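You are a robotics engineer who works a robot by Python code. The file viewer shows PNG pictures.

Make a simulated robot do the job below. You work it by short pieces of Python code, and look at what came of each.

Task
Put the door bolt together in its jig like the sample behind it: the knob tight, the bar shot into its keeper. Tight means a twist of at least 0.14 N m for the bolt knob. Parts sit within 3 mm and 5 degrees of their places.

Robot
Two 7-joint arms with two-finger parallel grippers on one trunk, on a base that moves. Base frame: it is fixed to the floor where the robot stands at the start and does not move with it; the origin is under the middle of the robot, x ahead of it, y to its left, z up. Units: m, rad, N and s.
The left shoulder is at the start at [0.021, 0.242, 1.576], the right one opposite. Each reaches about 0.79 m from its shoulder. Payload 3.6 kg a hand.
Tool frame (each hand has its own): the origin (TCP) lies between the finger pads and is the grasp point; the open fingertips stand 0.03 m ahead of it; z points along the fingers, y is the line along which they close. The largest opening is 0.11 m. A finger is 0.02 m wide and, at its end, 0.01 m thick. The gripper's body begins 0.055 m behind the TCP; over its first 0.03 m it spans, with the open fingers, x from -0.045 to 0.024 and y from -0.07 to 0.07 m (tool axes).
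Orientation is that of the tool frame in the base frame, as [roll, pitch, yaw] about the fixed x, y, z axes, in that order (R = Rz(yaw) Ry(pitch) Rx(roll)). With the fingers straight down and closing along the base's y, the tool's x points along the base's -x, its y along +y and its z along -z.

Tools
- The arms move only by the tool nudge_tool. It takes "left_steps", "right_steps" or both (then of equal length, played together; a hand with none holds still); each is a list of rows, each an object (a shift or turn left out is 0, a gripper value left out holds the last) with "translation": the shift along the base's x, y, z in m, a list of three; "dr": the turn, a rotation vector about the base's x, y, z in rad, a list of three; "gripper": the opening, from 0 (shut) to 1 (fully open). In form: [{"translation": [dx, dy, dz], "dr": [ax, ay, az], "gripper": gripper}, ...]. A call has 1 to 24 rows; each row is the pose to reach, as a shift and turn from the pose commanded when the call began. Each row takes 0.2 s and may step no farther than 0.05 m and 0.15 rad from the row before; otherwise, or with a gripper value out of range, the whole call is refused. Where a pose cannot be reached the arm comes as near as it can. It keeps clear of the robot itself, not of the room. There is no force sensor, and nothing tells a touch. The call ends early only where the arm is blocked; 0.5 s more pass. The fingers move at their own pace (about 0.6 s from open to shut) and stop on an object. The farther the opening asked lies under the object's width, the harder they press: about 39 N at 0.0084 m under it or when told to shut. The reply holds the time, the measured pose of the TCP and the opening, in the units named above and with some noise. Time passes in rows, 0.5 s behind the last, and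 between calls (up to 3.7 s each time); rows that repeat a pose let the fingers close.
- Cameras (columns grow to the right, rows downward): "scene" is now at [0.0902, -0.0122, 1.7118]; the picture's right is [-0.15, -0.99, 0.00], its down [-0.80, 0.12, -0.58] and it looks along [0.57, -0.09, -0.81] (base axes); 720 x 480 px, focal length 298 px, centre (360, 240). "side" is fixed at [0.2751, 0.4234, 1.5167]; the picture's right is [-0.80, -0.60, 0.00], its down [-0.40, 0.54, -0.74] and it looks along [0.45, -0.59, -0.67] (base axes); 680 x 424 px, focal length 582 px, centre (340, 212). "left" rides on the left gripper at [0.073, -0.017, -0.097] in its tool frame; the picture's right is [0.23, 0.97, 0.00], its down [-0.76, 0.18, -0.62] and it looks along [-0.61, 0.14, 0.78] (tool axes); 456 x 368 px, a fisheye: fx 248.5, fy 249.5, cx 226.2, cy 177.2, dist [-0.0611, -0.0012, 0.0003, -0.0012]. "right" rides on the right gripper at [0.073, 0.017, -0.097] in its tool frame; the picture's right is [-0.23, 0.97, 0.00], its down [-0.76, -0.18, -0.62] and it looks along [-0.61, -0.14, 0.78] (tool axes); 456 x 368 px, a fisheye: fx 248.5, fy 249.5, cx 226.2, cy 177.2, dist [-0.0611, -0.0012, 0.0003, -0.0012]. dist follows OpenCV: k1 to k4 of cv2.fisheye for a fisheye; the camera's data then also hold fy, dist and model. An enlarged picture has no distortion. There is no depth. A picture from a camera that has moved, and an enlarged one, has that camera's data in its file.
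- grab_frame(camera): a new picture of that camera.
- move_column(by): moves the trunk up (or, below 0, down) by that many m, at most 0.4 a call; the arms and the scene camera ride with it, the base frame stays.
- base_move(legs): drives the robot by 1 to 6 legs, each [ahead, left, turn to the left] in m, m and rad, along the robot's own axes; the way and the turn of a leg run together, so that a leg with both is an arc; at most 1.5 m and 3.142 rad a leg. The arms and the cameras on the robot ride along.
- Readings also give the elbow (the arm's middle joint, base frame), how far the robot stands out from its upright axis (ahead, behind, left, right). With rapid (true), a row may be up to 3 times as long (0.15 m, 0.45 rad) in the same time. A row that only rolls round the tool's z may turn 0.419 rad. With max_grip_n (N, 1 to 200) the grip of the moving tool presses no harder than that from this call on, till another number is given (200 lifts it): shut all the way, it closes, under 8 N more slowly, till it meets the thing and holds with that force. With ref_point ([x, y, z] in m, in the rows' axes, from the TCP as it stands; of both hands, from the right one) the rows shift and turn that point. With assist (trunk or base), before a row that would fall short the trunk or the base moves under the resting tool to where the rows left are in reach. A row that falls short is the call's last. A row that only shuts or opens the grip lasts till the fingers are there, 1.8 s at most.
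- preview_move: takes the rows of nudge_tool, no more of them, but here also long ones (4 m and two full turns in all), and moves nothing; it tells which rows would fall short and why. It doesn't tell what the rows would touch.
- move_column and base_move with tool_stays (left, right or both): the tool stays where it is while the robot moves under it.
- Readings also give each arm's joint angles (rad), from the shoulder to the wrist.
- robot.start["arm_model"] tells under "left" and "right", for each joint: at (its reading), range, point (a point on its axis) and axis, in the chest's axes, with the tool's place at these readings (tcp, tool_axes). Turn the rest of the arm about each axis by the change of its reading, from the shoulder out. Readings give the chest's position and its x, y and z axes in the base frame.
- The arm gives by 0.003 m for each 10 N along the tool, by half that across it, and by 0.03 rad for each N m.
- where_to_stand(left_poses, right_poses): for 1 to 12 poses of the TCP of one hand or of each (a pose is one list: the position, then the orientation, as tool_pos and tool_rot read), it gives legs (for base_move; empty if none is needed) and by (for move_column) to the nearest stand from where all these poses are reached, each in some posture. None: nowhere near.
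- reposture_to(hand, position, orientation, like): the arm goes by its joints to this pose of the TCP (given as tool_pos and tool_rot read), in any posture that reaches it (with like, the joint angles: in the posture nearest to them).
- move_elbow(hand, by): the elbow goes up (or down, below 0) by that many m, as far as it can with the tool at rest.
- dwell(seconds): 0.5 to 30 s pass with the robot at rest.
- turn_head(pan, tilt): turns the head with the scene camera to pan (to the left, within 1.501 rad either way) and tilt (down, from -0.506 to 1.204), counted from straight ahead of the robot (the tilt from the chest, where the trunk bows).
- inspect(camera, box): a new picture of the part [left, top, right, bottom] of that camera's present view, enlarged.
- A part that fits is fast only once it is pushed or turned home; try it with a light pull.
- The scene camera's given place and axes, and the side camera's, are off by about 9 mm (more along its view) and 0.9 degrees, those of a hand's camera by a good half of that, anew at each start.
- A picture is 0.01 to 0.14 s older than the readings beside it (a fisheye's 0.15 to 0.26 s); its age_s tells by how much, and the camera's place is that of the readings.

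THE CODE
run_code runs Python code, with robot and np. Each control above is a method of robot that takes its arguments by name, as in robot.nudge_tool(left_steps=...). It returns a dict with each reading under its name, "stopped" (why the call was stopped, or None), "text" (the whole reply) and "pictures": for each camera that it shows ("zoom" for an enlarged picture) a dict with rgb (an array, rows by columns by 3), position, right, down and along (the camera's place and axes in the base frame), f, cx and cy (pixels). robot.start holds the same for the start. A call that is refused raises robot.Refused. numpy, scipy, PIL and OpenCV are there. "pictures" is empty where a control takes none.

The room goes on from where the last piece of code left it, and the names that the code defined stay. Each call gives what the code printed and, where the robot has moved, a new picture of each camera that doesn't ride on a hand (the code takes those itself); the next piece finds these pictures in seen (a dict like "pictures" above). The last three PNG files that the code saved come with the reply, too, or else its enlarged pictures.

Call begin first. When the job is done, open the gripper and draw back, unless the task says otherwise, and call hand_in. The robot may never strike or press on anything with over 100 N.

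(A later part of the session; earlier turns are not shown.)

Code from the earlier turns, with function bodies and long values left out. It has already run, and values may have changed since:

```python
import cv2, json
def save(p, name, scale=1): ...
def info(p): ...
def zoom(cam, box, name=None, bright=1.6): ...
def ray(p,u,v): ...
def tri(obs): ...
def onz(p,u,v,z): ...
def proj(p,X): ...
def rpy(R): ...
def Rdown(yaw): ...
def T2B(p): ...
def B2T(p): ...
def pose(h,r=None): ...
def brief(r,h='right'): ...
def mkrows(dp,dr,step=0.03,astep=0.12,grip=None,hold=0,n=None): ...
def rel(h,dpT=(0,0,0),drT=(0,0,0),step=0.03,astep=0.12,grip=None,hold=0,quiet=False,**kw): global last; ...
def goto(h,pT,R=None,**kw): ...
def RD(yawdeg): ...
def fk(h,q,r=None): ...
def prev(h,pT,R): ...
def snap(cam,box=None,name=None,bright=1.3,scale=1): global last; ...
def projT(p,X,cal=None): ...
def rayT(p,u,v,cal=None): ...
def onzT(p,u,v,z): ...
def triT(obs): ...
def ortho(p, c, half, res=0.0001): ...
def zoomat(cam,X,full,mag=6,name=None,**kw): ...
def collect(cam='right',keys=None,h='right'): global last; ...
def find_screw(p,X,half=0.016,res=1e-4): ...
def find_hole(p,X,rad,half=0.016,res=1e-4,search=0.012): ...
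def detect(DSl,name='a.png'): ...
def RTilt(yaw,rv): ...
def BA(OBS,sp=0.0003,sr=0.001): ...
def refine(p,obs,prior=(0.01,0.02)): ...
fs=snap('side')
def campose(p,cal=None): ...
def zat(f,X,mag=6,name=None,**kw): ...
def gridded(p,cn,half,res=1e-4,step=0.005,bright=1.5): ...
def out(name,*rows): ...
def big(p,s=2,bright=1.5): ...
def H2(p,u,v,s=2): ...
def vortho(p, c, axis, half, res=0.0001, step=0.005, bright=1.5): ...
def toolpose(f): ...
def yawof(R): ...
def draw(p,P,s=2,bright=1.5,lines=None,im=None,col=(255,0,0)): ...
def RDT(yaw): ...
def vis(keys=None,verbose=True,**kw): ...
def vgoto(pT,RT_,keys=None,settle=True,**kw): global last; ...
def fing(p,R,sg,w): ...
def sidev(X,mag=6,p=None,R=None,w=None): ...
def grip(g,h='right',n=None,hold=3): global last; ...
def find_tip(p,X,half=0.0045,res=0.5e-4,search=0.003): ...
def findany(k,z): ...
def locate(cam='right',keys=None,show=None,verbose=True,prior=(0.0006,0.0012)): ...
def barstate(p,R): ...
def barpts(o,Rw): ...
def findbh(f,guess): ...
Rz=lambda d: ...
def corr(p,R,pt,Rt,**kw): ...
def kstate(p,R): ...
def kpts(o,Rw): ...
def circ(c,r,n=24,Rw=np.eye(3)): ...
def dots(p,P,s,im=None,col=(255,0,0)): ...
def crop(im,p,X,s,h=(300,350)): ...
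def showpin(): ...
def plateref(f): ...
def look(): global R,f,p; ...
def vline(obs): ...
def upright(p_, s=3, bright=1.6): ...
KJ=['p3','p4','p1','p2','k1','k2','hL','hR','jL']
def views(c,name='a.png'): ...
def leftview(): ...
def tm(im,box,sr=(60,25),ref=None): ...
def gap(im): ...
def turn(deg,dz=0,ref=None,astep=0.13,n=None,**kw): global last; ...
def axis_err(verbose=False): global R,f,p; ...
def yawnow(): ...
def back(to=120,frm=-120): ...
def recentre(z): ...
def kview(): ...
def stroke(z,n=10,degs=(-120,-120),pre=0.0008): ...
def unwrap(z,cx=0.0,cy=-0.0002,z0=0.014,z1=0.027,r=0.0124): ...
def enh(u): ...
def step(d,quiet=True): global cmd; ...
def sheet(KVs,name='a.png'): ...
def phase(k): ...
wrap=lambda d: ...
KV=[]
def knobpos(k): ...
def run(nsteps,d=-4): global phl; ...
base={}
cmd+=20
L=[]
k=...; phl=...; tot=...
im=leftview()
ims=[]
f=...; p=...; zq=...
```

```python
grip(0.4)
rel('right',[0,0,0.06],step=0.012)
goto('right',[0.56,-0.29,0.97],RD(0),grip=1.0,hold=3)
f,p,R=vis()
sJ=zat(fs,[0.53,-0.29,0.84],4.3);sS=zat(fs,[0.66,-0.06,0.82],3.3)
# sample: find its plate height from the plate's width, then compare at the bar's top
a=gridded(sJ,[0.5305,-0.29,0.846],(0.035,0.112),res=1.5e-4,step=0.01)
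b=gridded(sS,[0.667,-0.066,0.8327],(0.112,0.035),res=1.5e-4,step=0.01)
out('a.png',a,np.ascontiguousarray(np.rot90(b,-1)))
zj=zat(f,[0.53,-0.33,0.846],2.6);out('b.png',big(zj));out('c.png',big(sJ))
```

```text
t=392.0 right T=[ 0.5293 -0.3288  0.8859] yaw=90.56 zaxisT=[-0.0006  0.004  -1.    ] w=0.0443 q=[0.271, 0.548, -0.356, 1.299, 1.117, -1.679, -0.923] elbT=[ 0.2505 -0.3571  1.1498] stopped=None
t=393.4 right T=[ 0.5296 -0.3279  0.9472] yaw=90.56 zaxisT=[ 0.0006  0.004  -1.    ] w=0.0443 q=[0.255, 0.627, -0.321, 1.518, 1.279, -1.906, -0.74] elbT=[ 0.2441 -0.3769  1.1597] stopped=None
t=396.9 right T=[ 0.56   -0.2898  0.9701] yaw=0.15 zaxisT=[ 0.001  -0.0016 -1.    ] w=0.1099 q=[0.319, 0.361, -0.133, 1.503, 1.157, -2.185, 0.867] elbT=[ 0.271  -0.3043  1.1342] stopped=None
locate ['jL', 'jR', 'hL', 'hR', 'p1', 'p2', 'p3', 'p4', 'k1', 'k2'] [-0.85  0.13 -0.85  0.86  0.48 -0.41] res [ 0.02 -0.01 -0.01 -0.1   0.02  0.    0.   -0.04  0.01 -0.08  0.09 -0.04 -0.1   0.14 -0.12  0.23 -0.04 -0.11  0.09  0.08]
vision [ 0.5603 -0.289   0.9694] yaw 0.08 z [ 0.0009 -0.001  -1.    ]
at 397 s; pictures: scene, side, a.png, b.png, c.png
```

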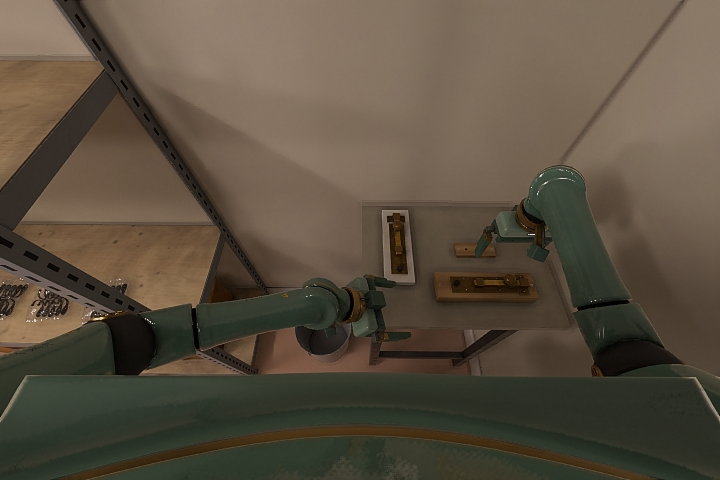

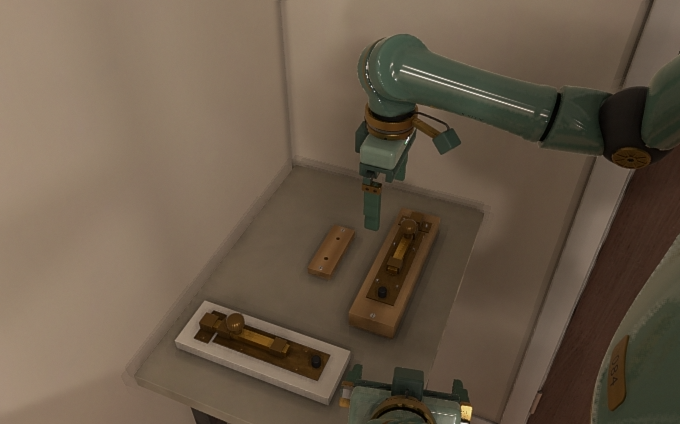

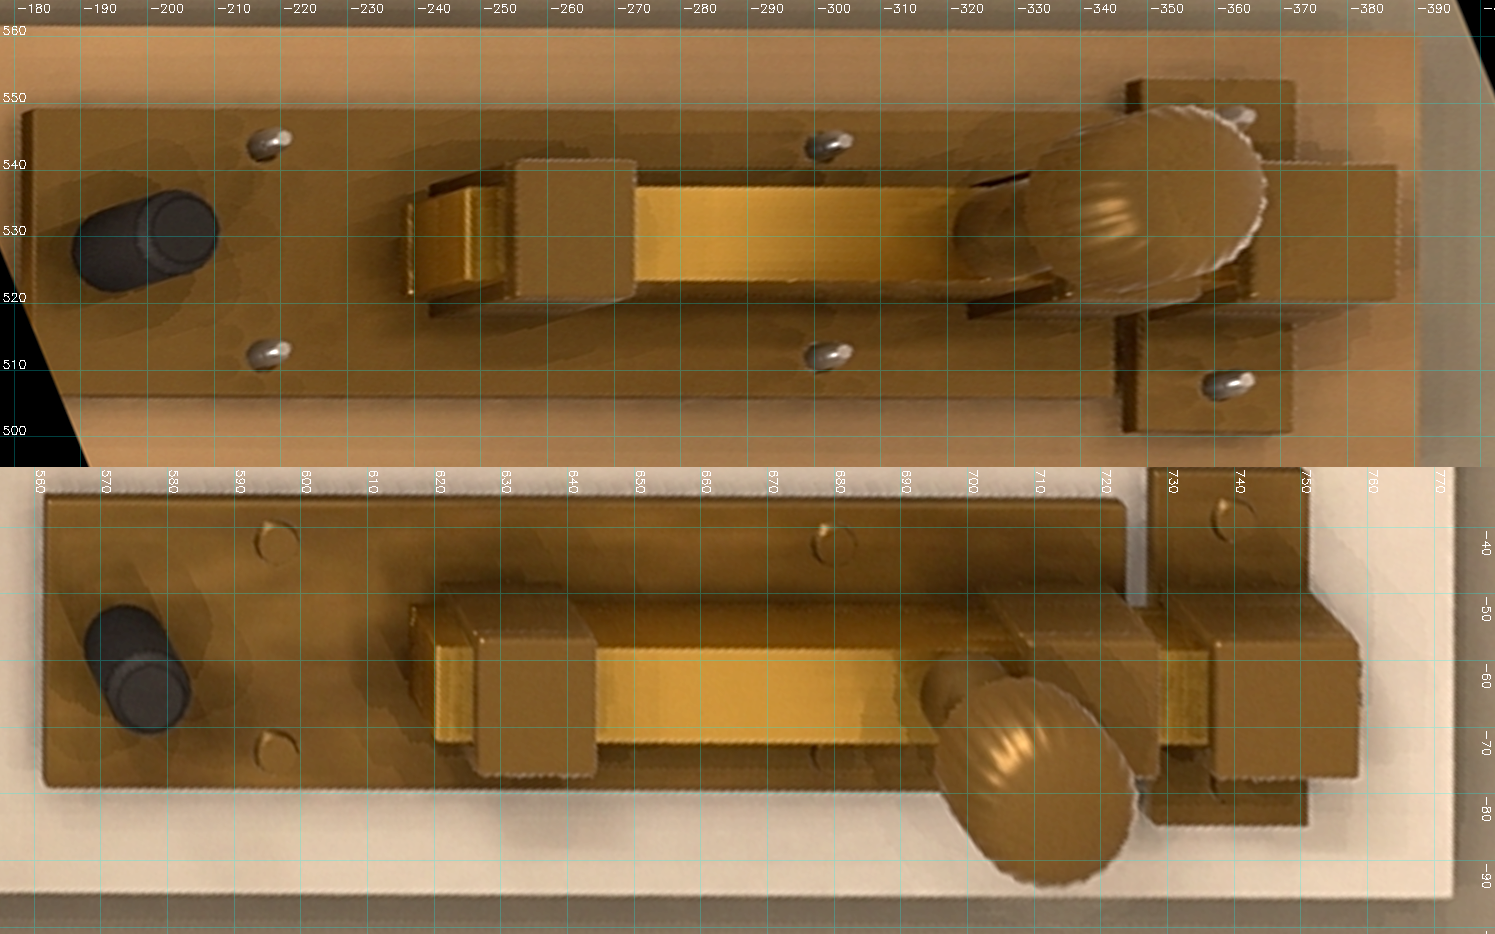

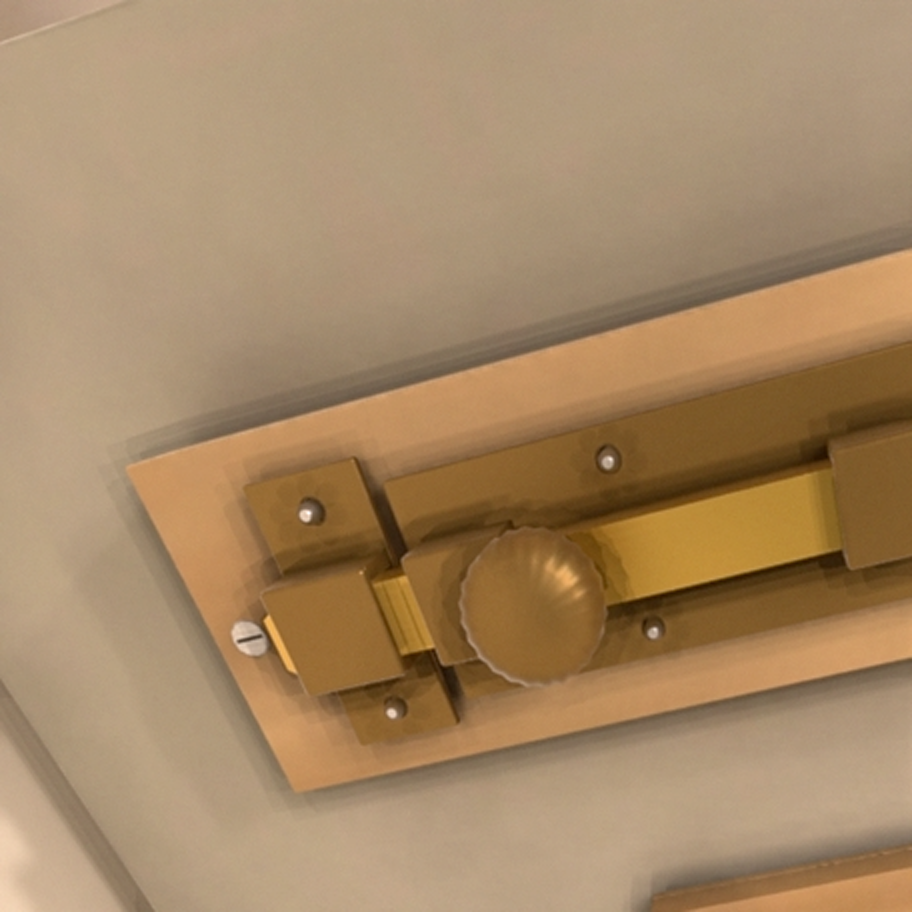

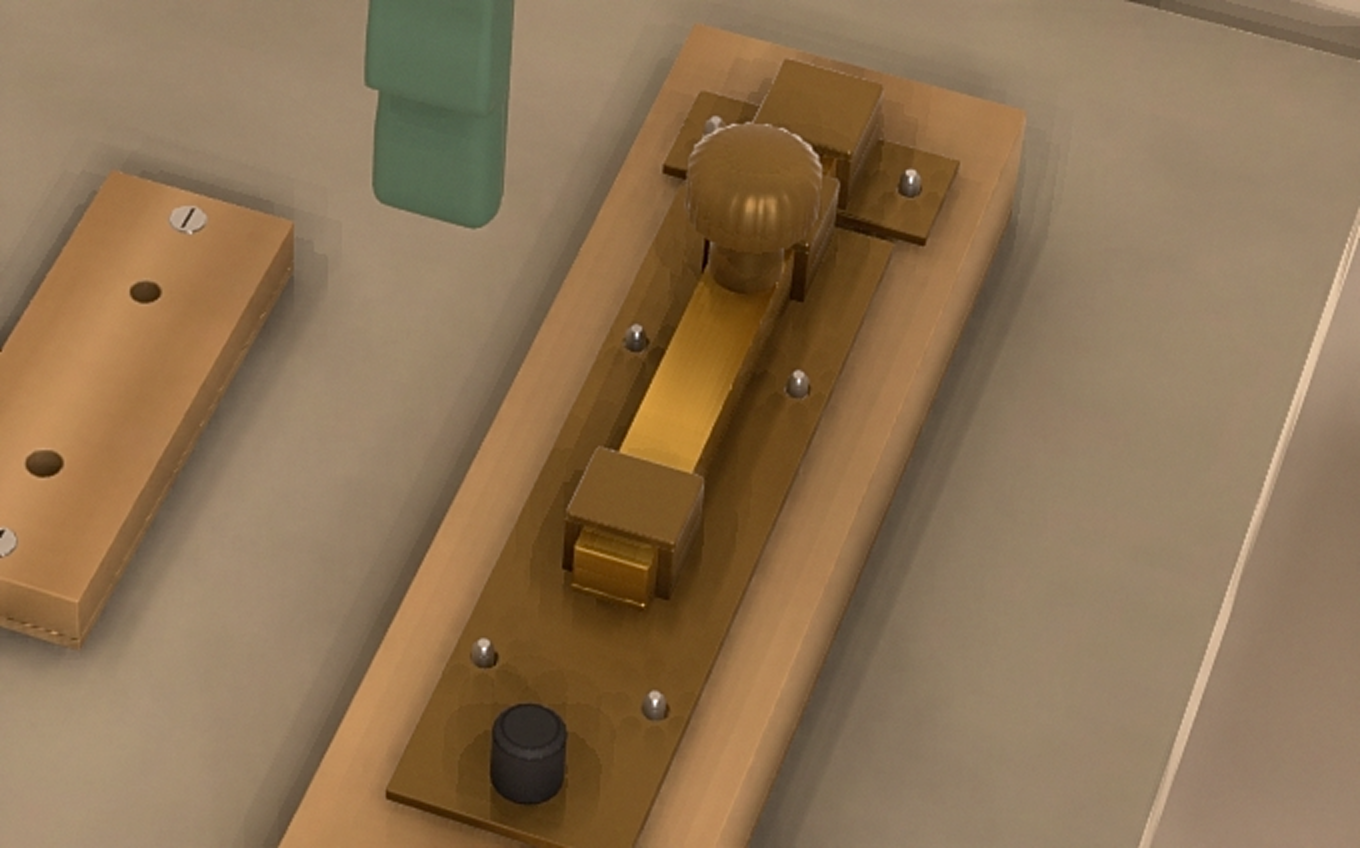

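```python
goto('left',[0.42,0.14,0.96],RTilt(-45,(-10,0,0)))
last=robot.move_column(by=0.12);brief(last);brief(last,'left')
goto('right',[0.50,-0.22,1.09],RD(0))
last=robot.dwell(seconds=2);print(last['stands out'])
sE=zat(fs,[0.53,-0.29,0.84],4.3);out('a.png',big(sE))
print('change since release',np.abs(cv2.GaussianBlur(sE['rgb'][20:420,190:500].astype(float),(0,0),1.5)/sE['rgb'][20:420,190:500].mean()-cv2.GaussianBlur(sJ['rgb'][20:420,190:500].astype(float),(0,0),1.5)/sJ['rgb'][20:420,190:500].mean()).mean())
zs=zoomat('scene',[0.6,-0.22,0.82],snap('scene'),4);out('b.png',big(zs))
```

```text
t=399.1 left T=[0.4184 0.1408 0.9594] yaw=-45.17 zaxisT=[ 0.0061 -0.1767 -0.9842] w=0.1099 q=[0.496, 0.592, -1.194, 1.962, 1.232, -1.696, 0.915] elbT=[0.2941 0.4339 1.1653] stopped=None
t=401.1 right T=[ 0.5593 -0.2899  1.0883] yaw=0.26 zaxisT=[ 0.     -0.0016 -1.    ] w=0.1099 q=[0.347, 0.463, -0.278, 1.464, 1.23, -2.086, 0.904] elbT=[ 0.2726 -0.3298  1.2692] stopped=None
t=401.1 left T=[0.4188 0.1381 1.0786] yaw=-45.22 zaxisT=[ 0.0003 -0.1754 -0.9845] w=0.1099 q=[0.562, 0.599, -1.283, 1.936, 1.248, -1.632, 0.927] elbT=[0.3057 0.4327 1.2976] stopped=None
t=403.3 right T=[ 0.501  -0.22    1.0916] yaw=-0.31 zaxisT=[ 0.003  -0.0016 -1.    ] w=0.1099 q=[0.185, 0.417, -0.34, 1.763, 1.253, -2.225, 1.194] elbT=[ 0.2338 -0.3198  1.2478] stopped=None
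[0.427, 0.314, 0.462, 0.43]
change since release 0.26559751099966594
at 405 s; pictures: scene, side, a.png, b.png
```

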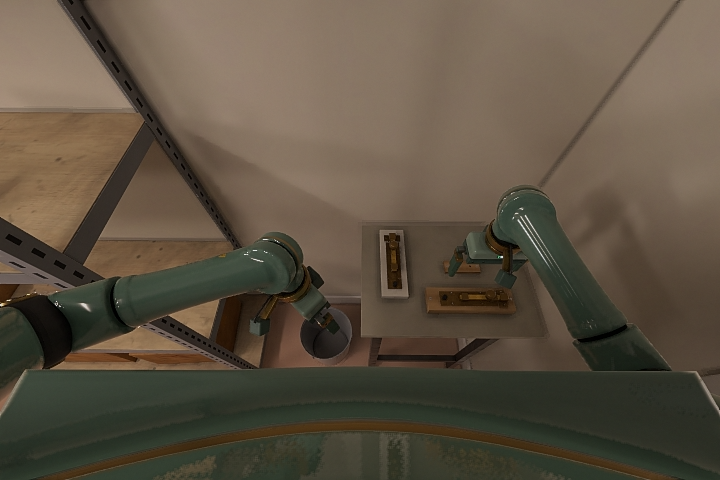

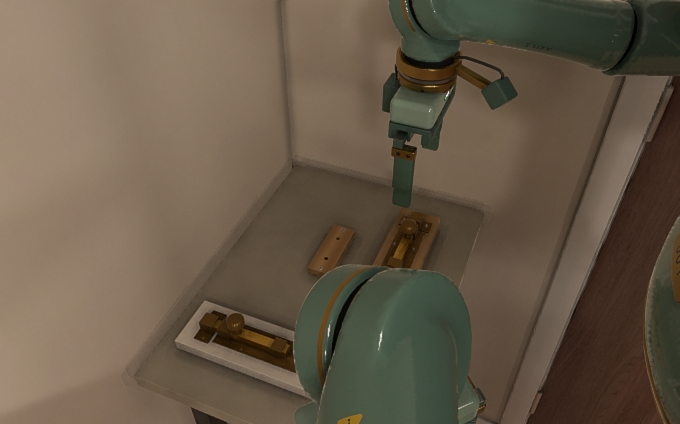

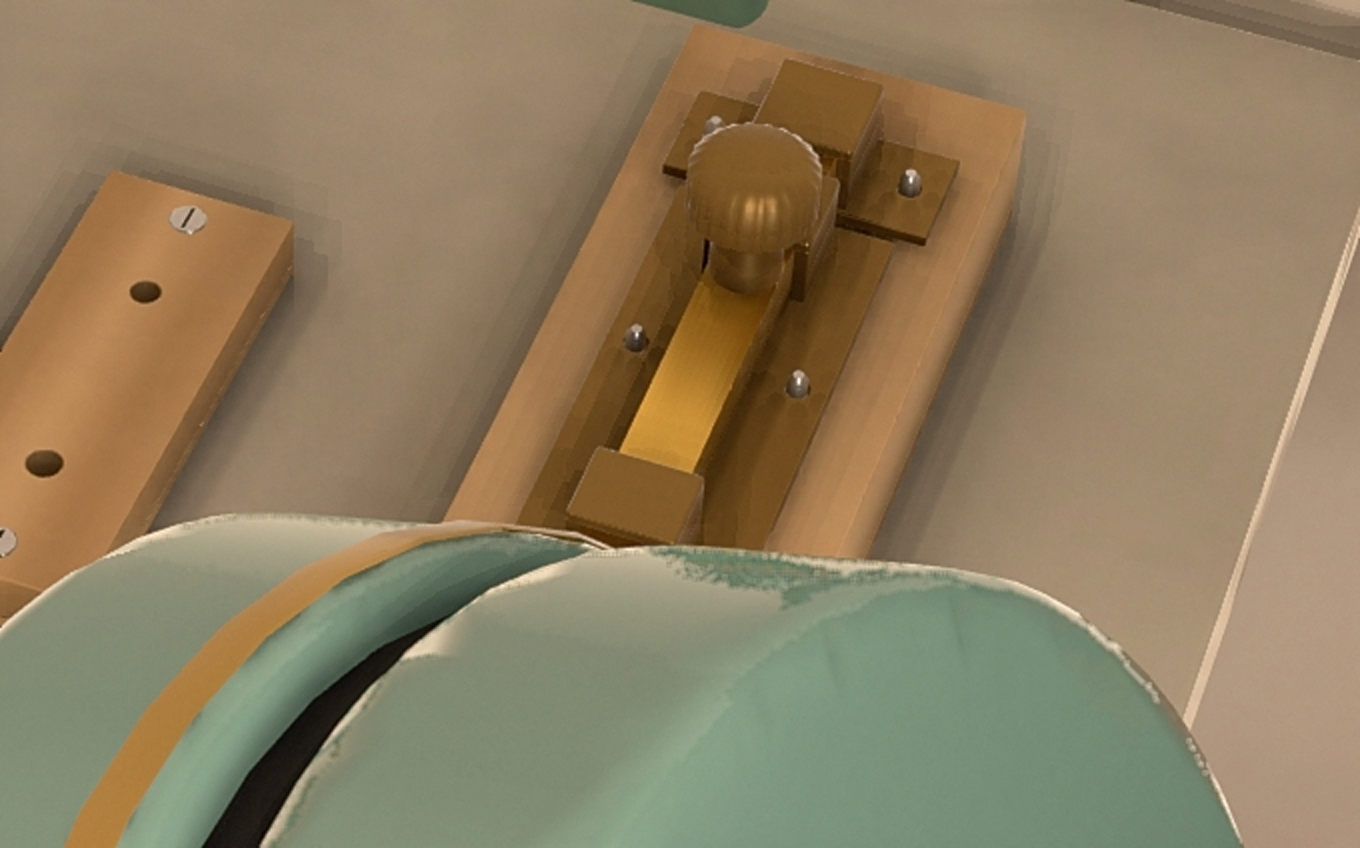

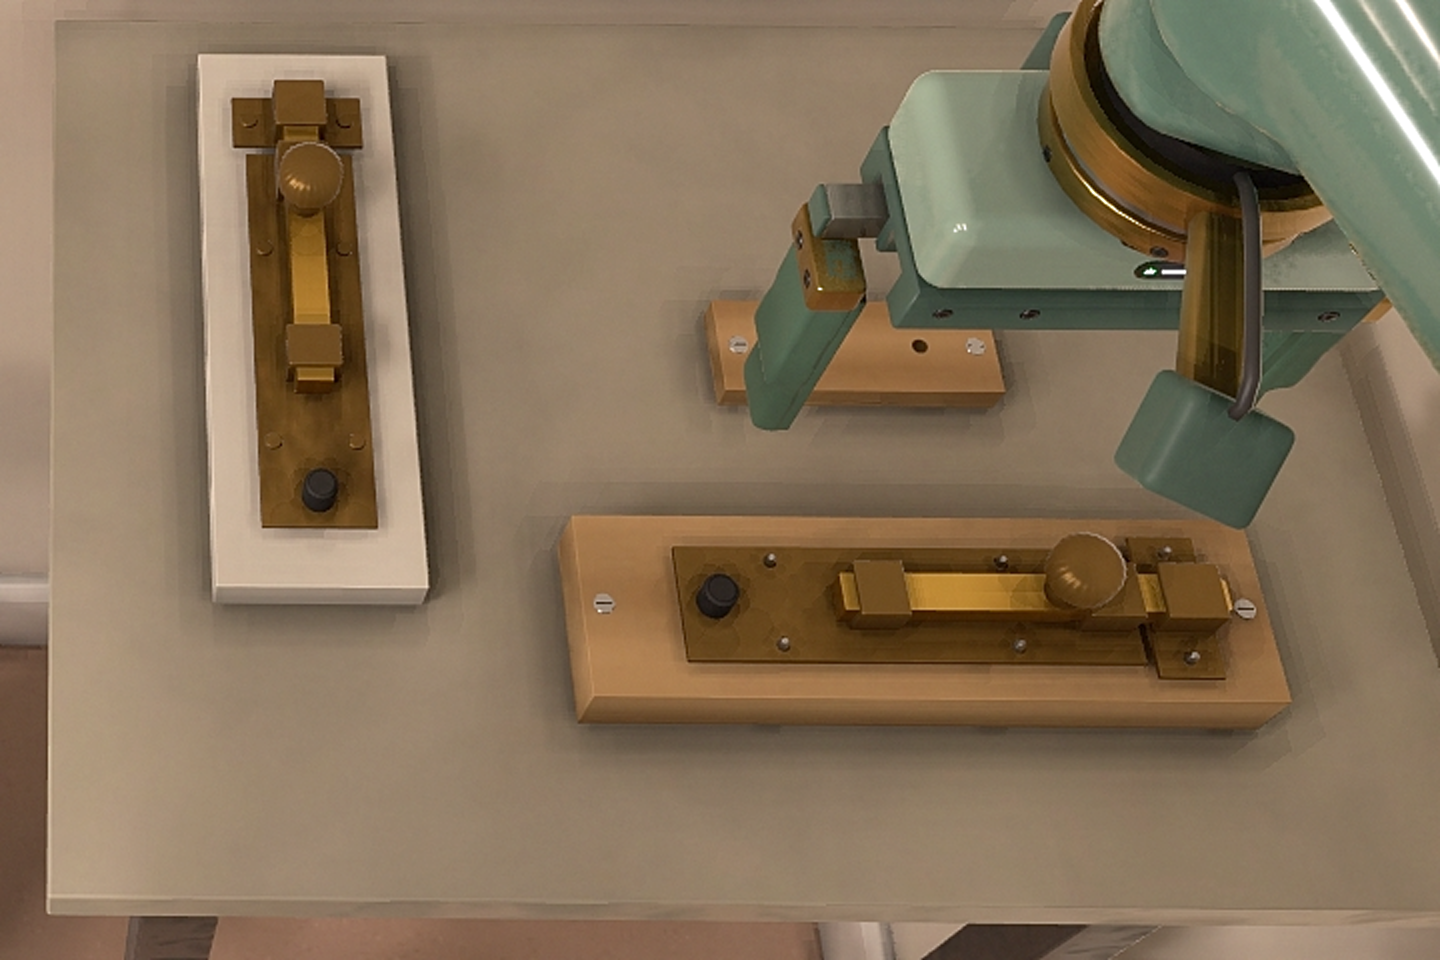

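Request:
hand_in()

```text
Handed in.
```

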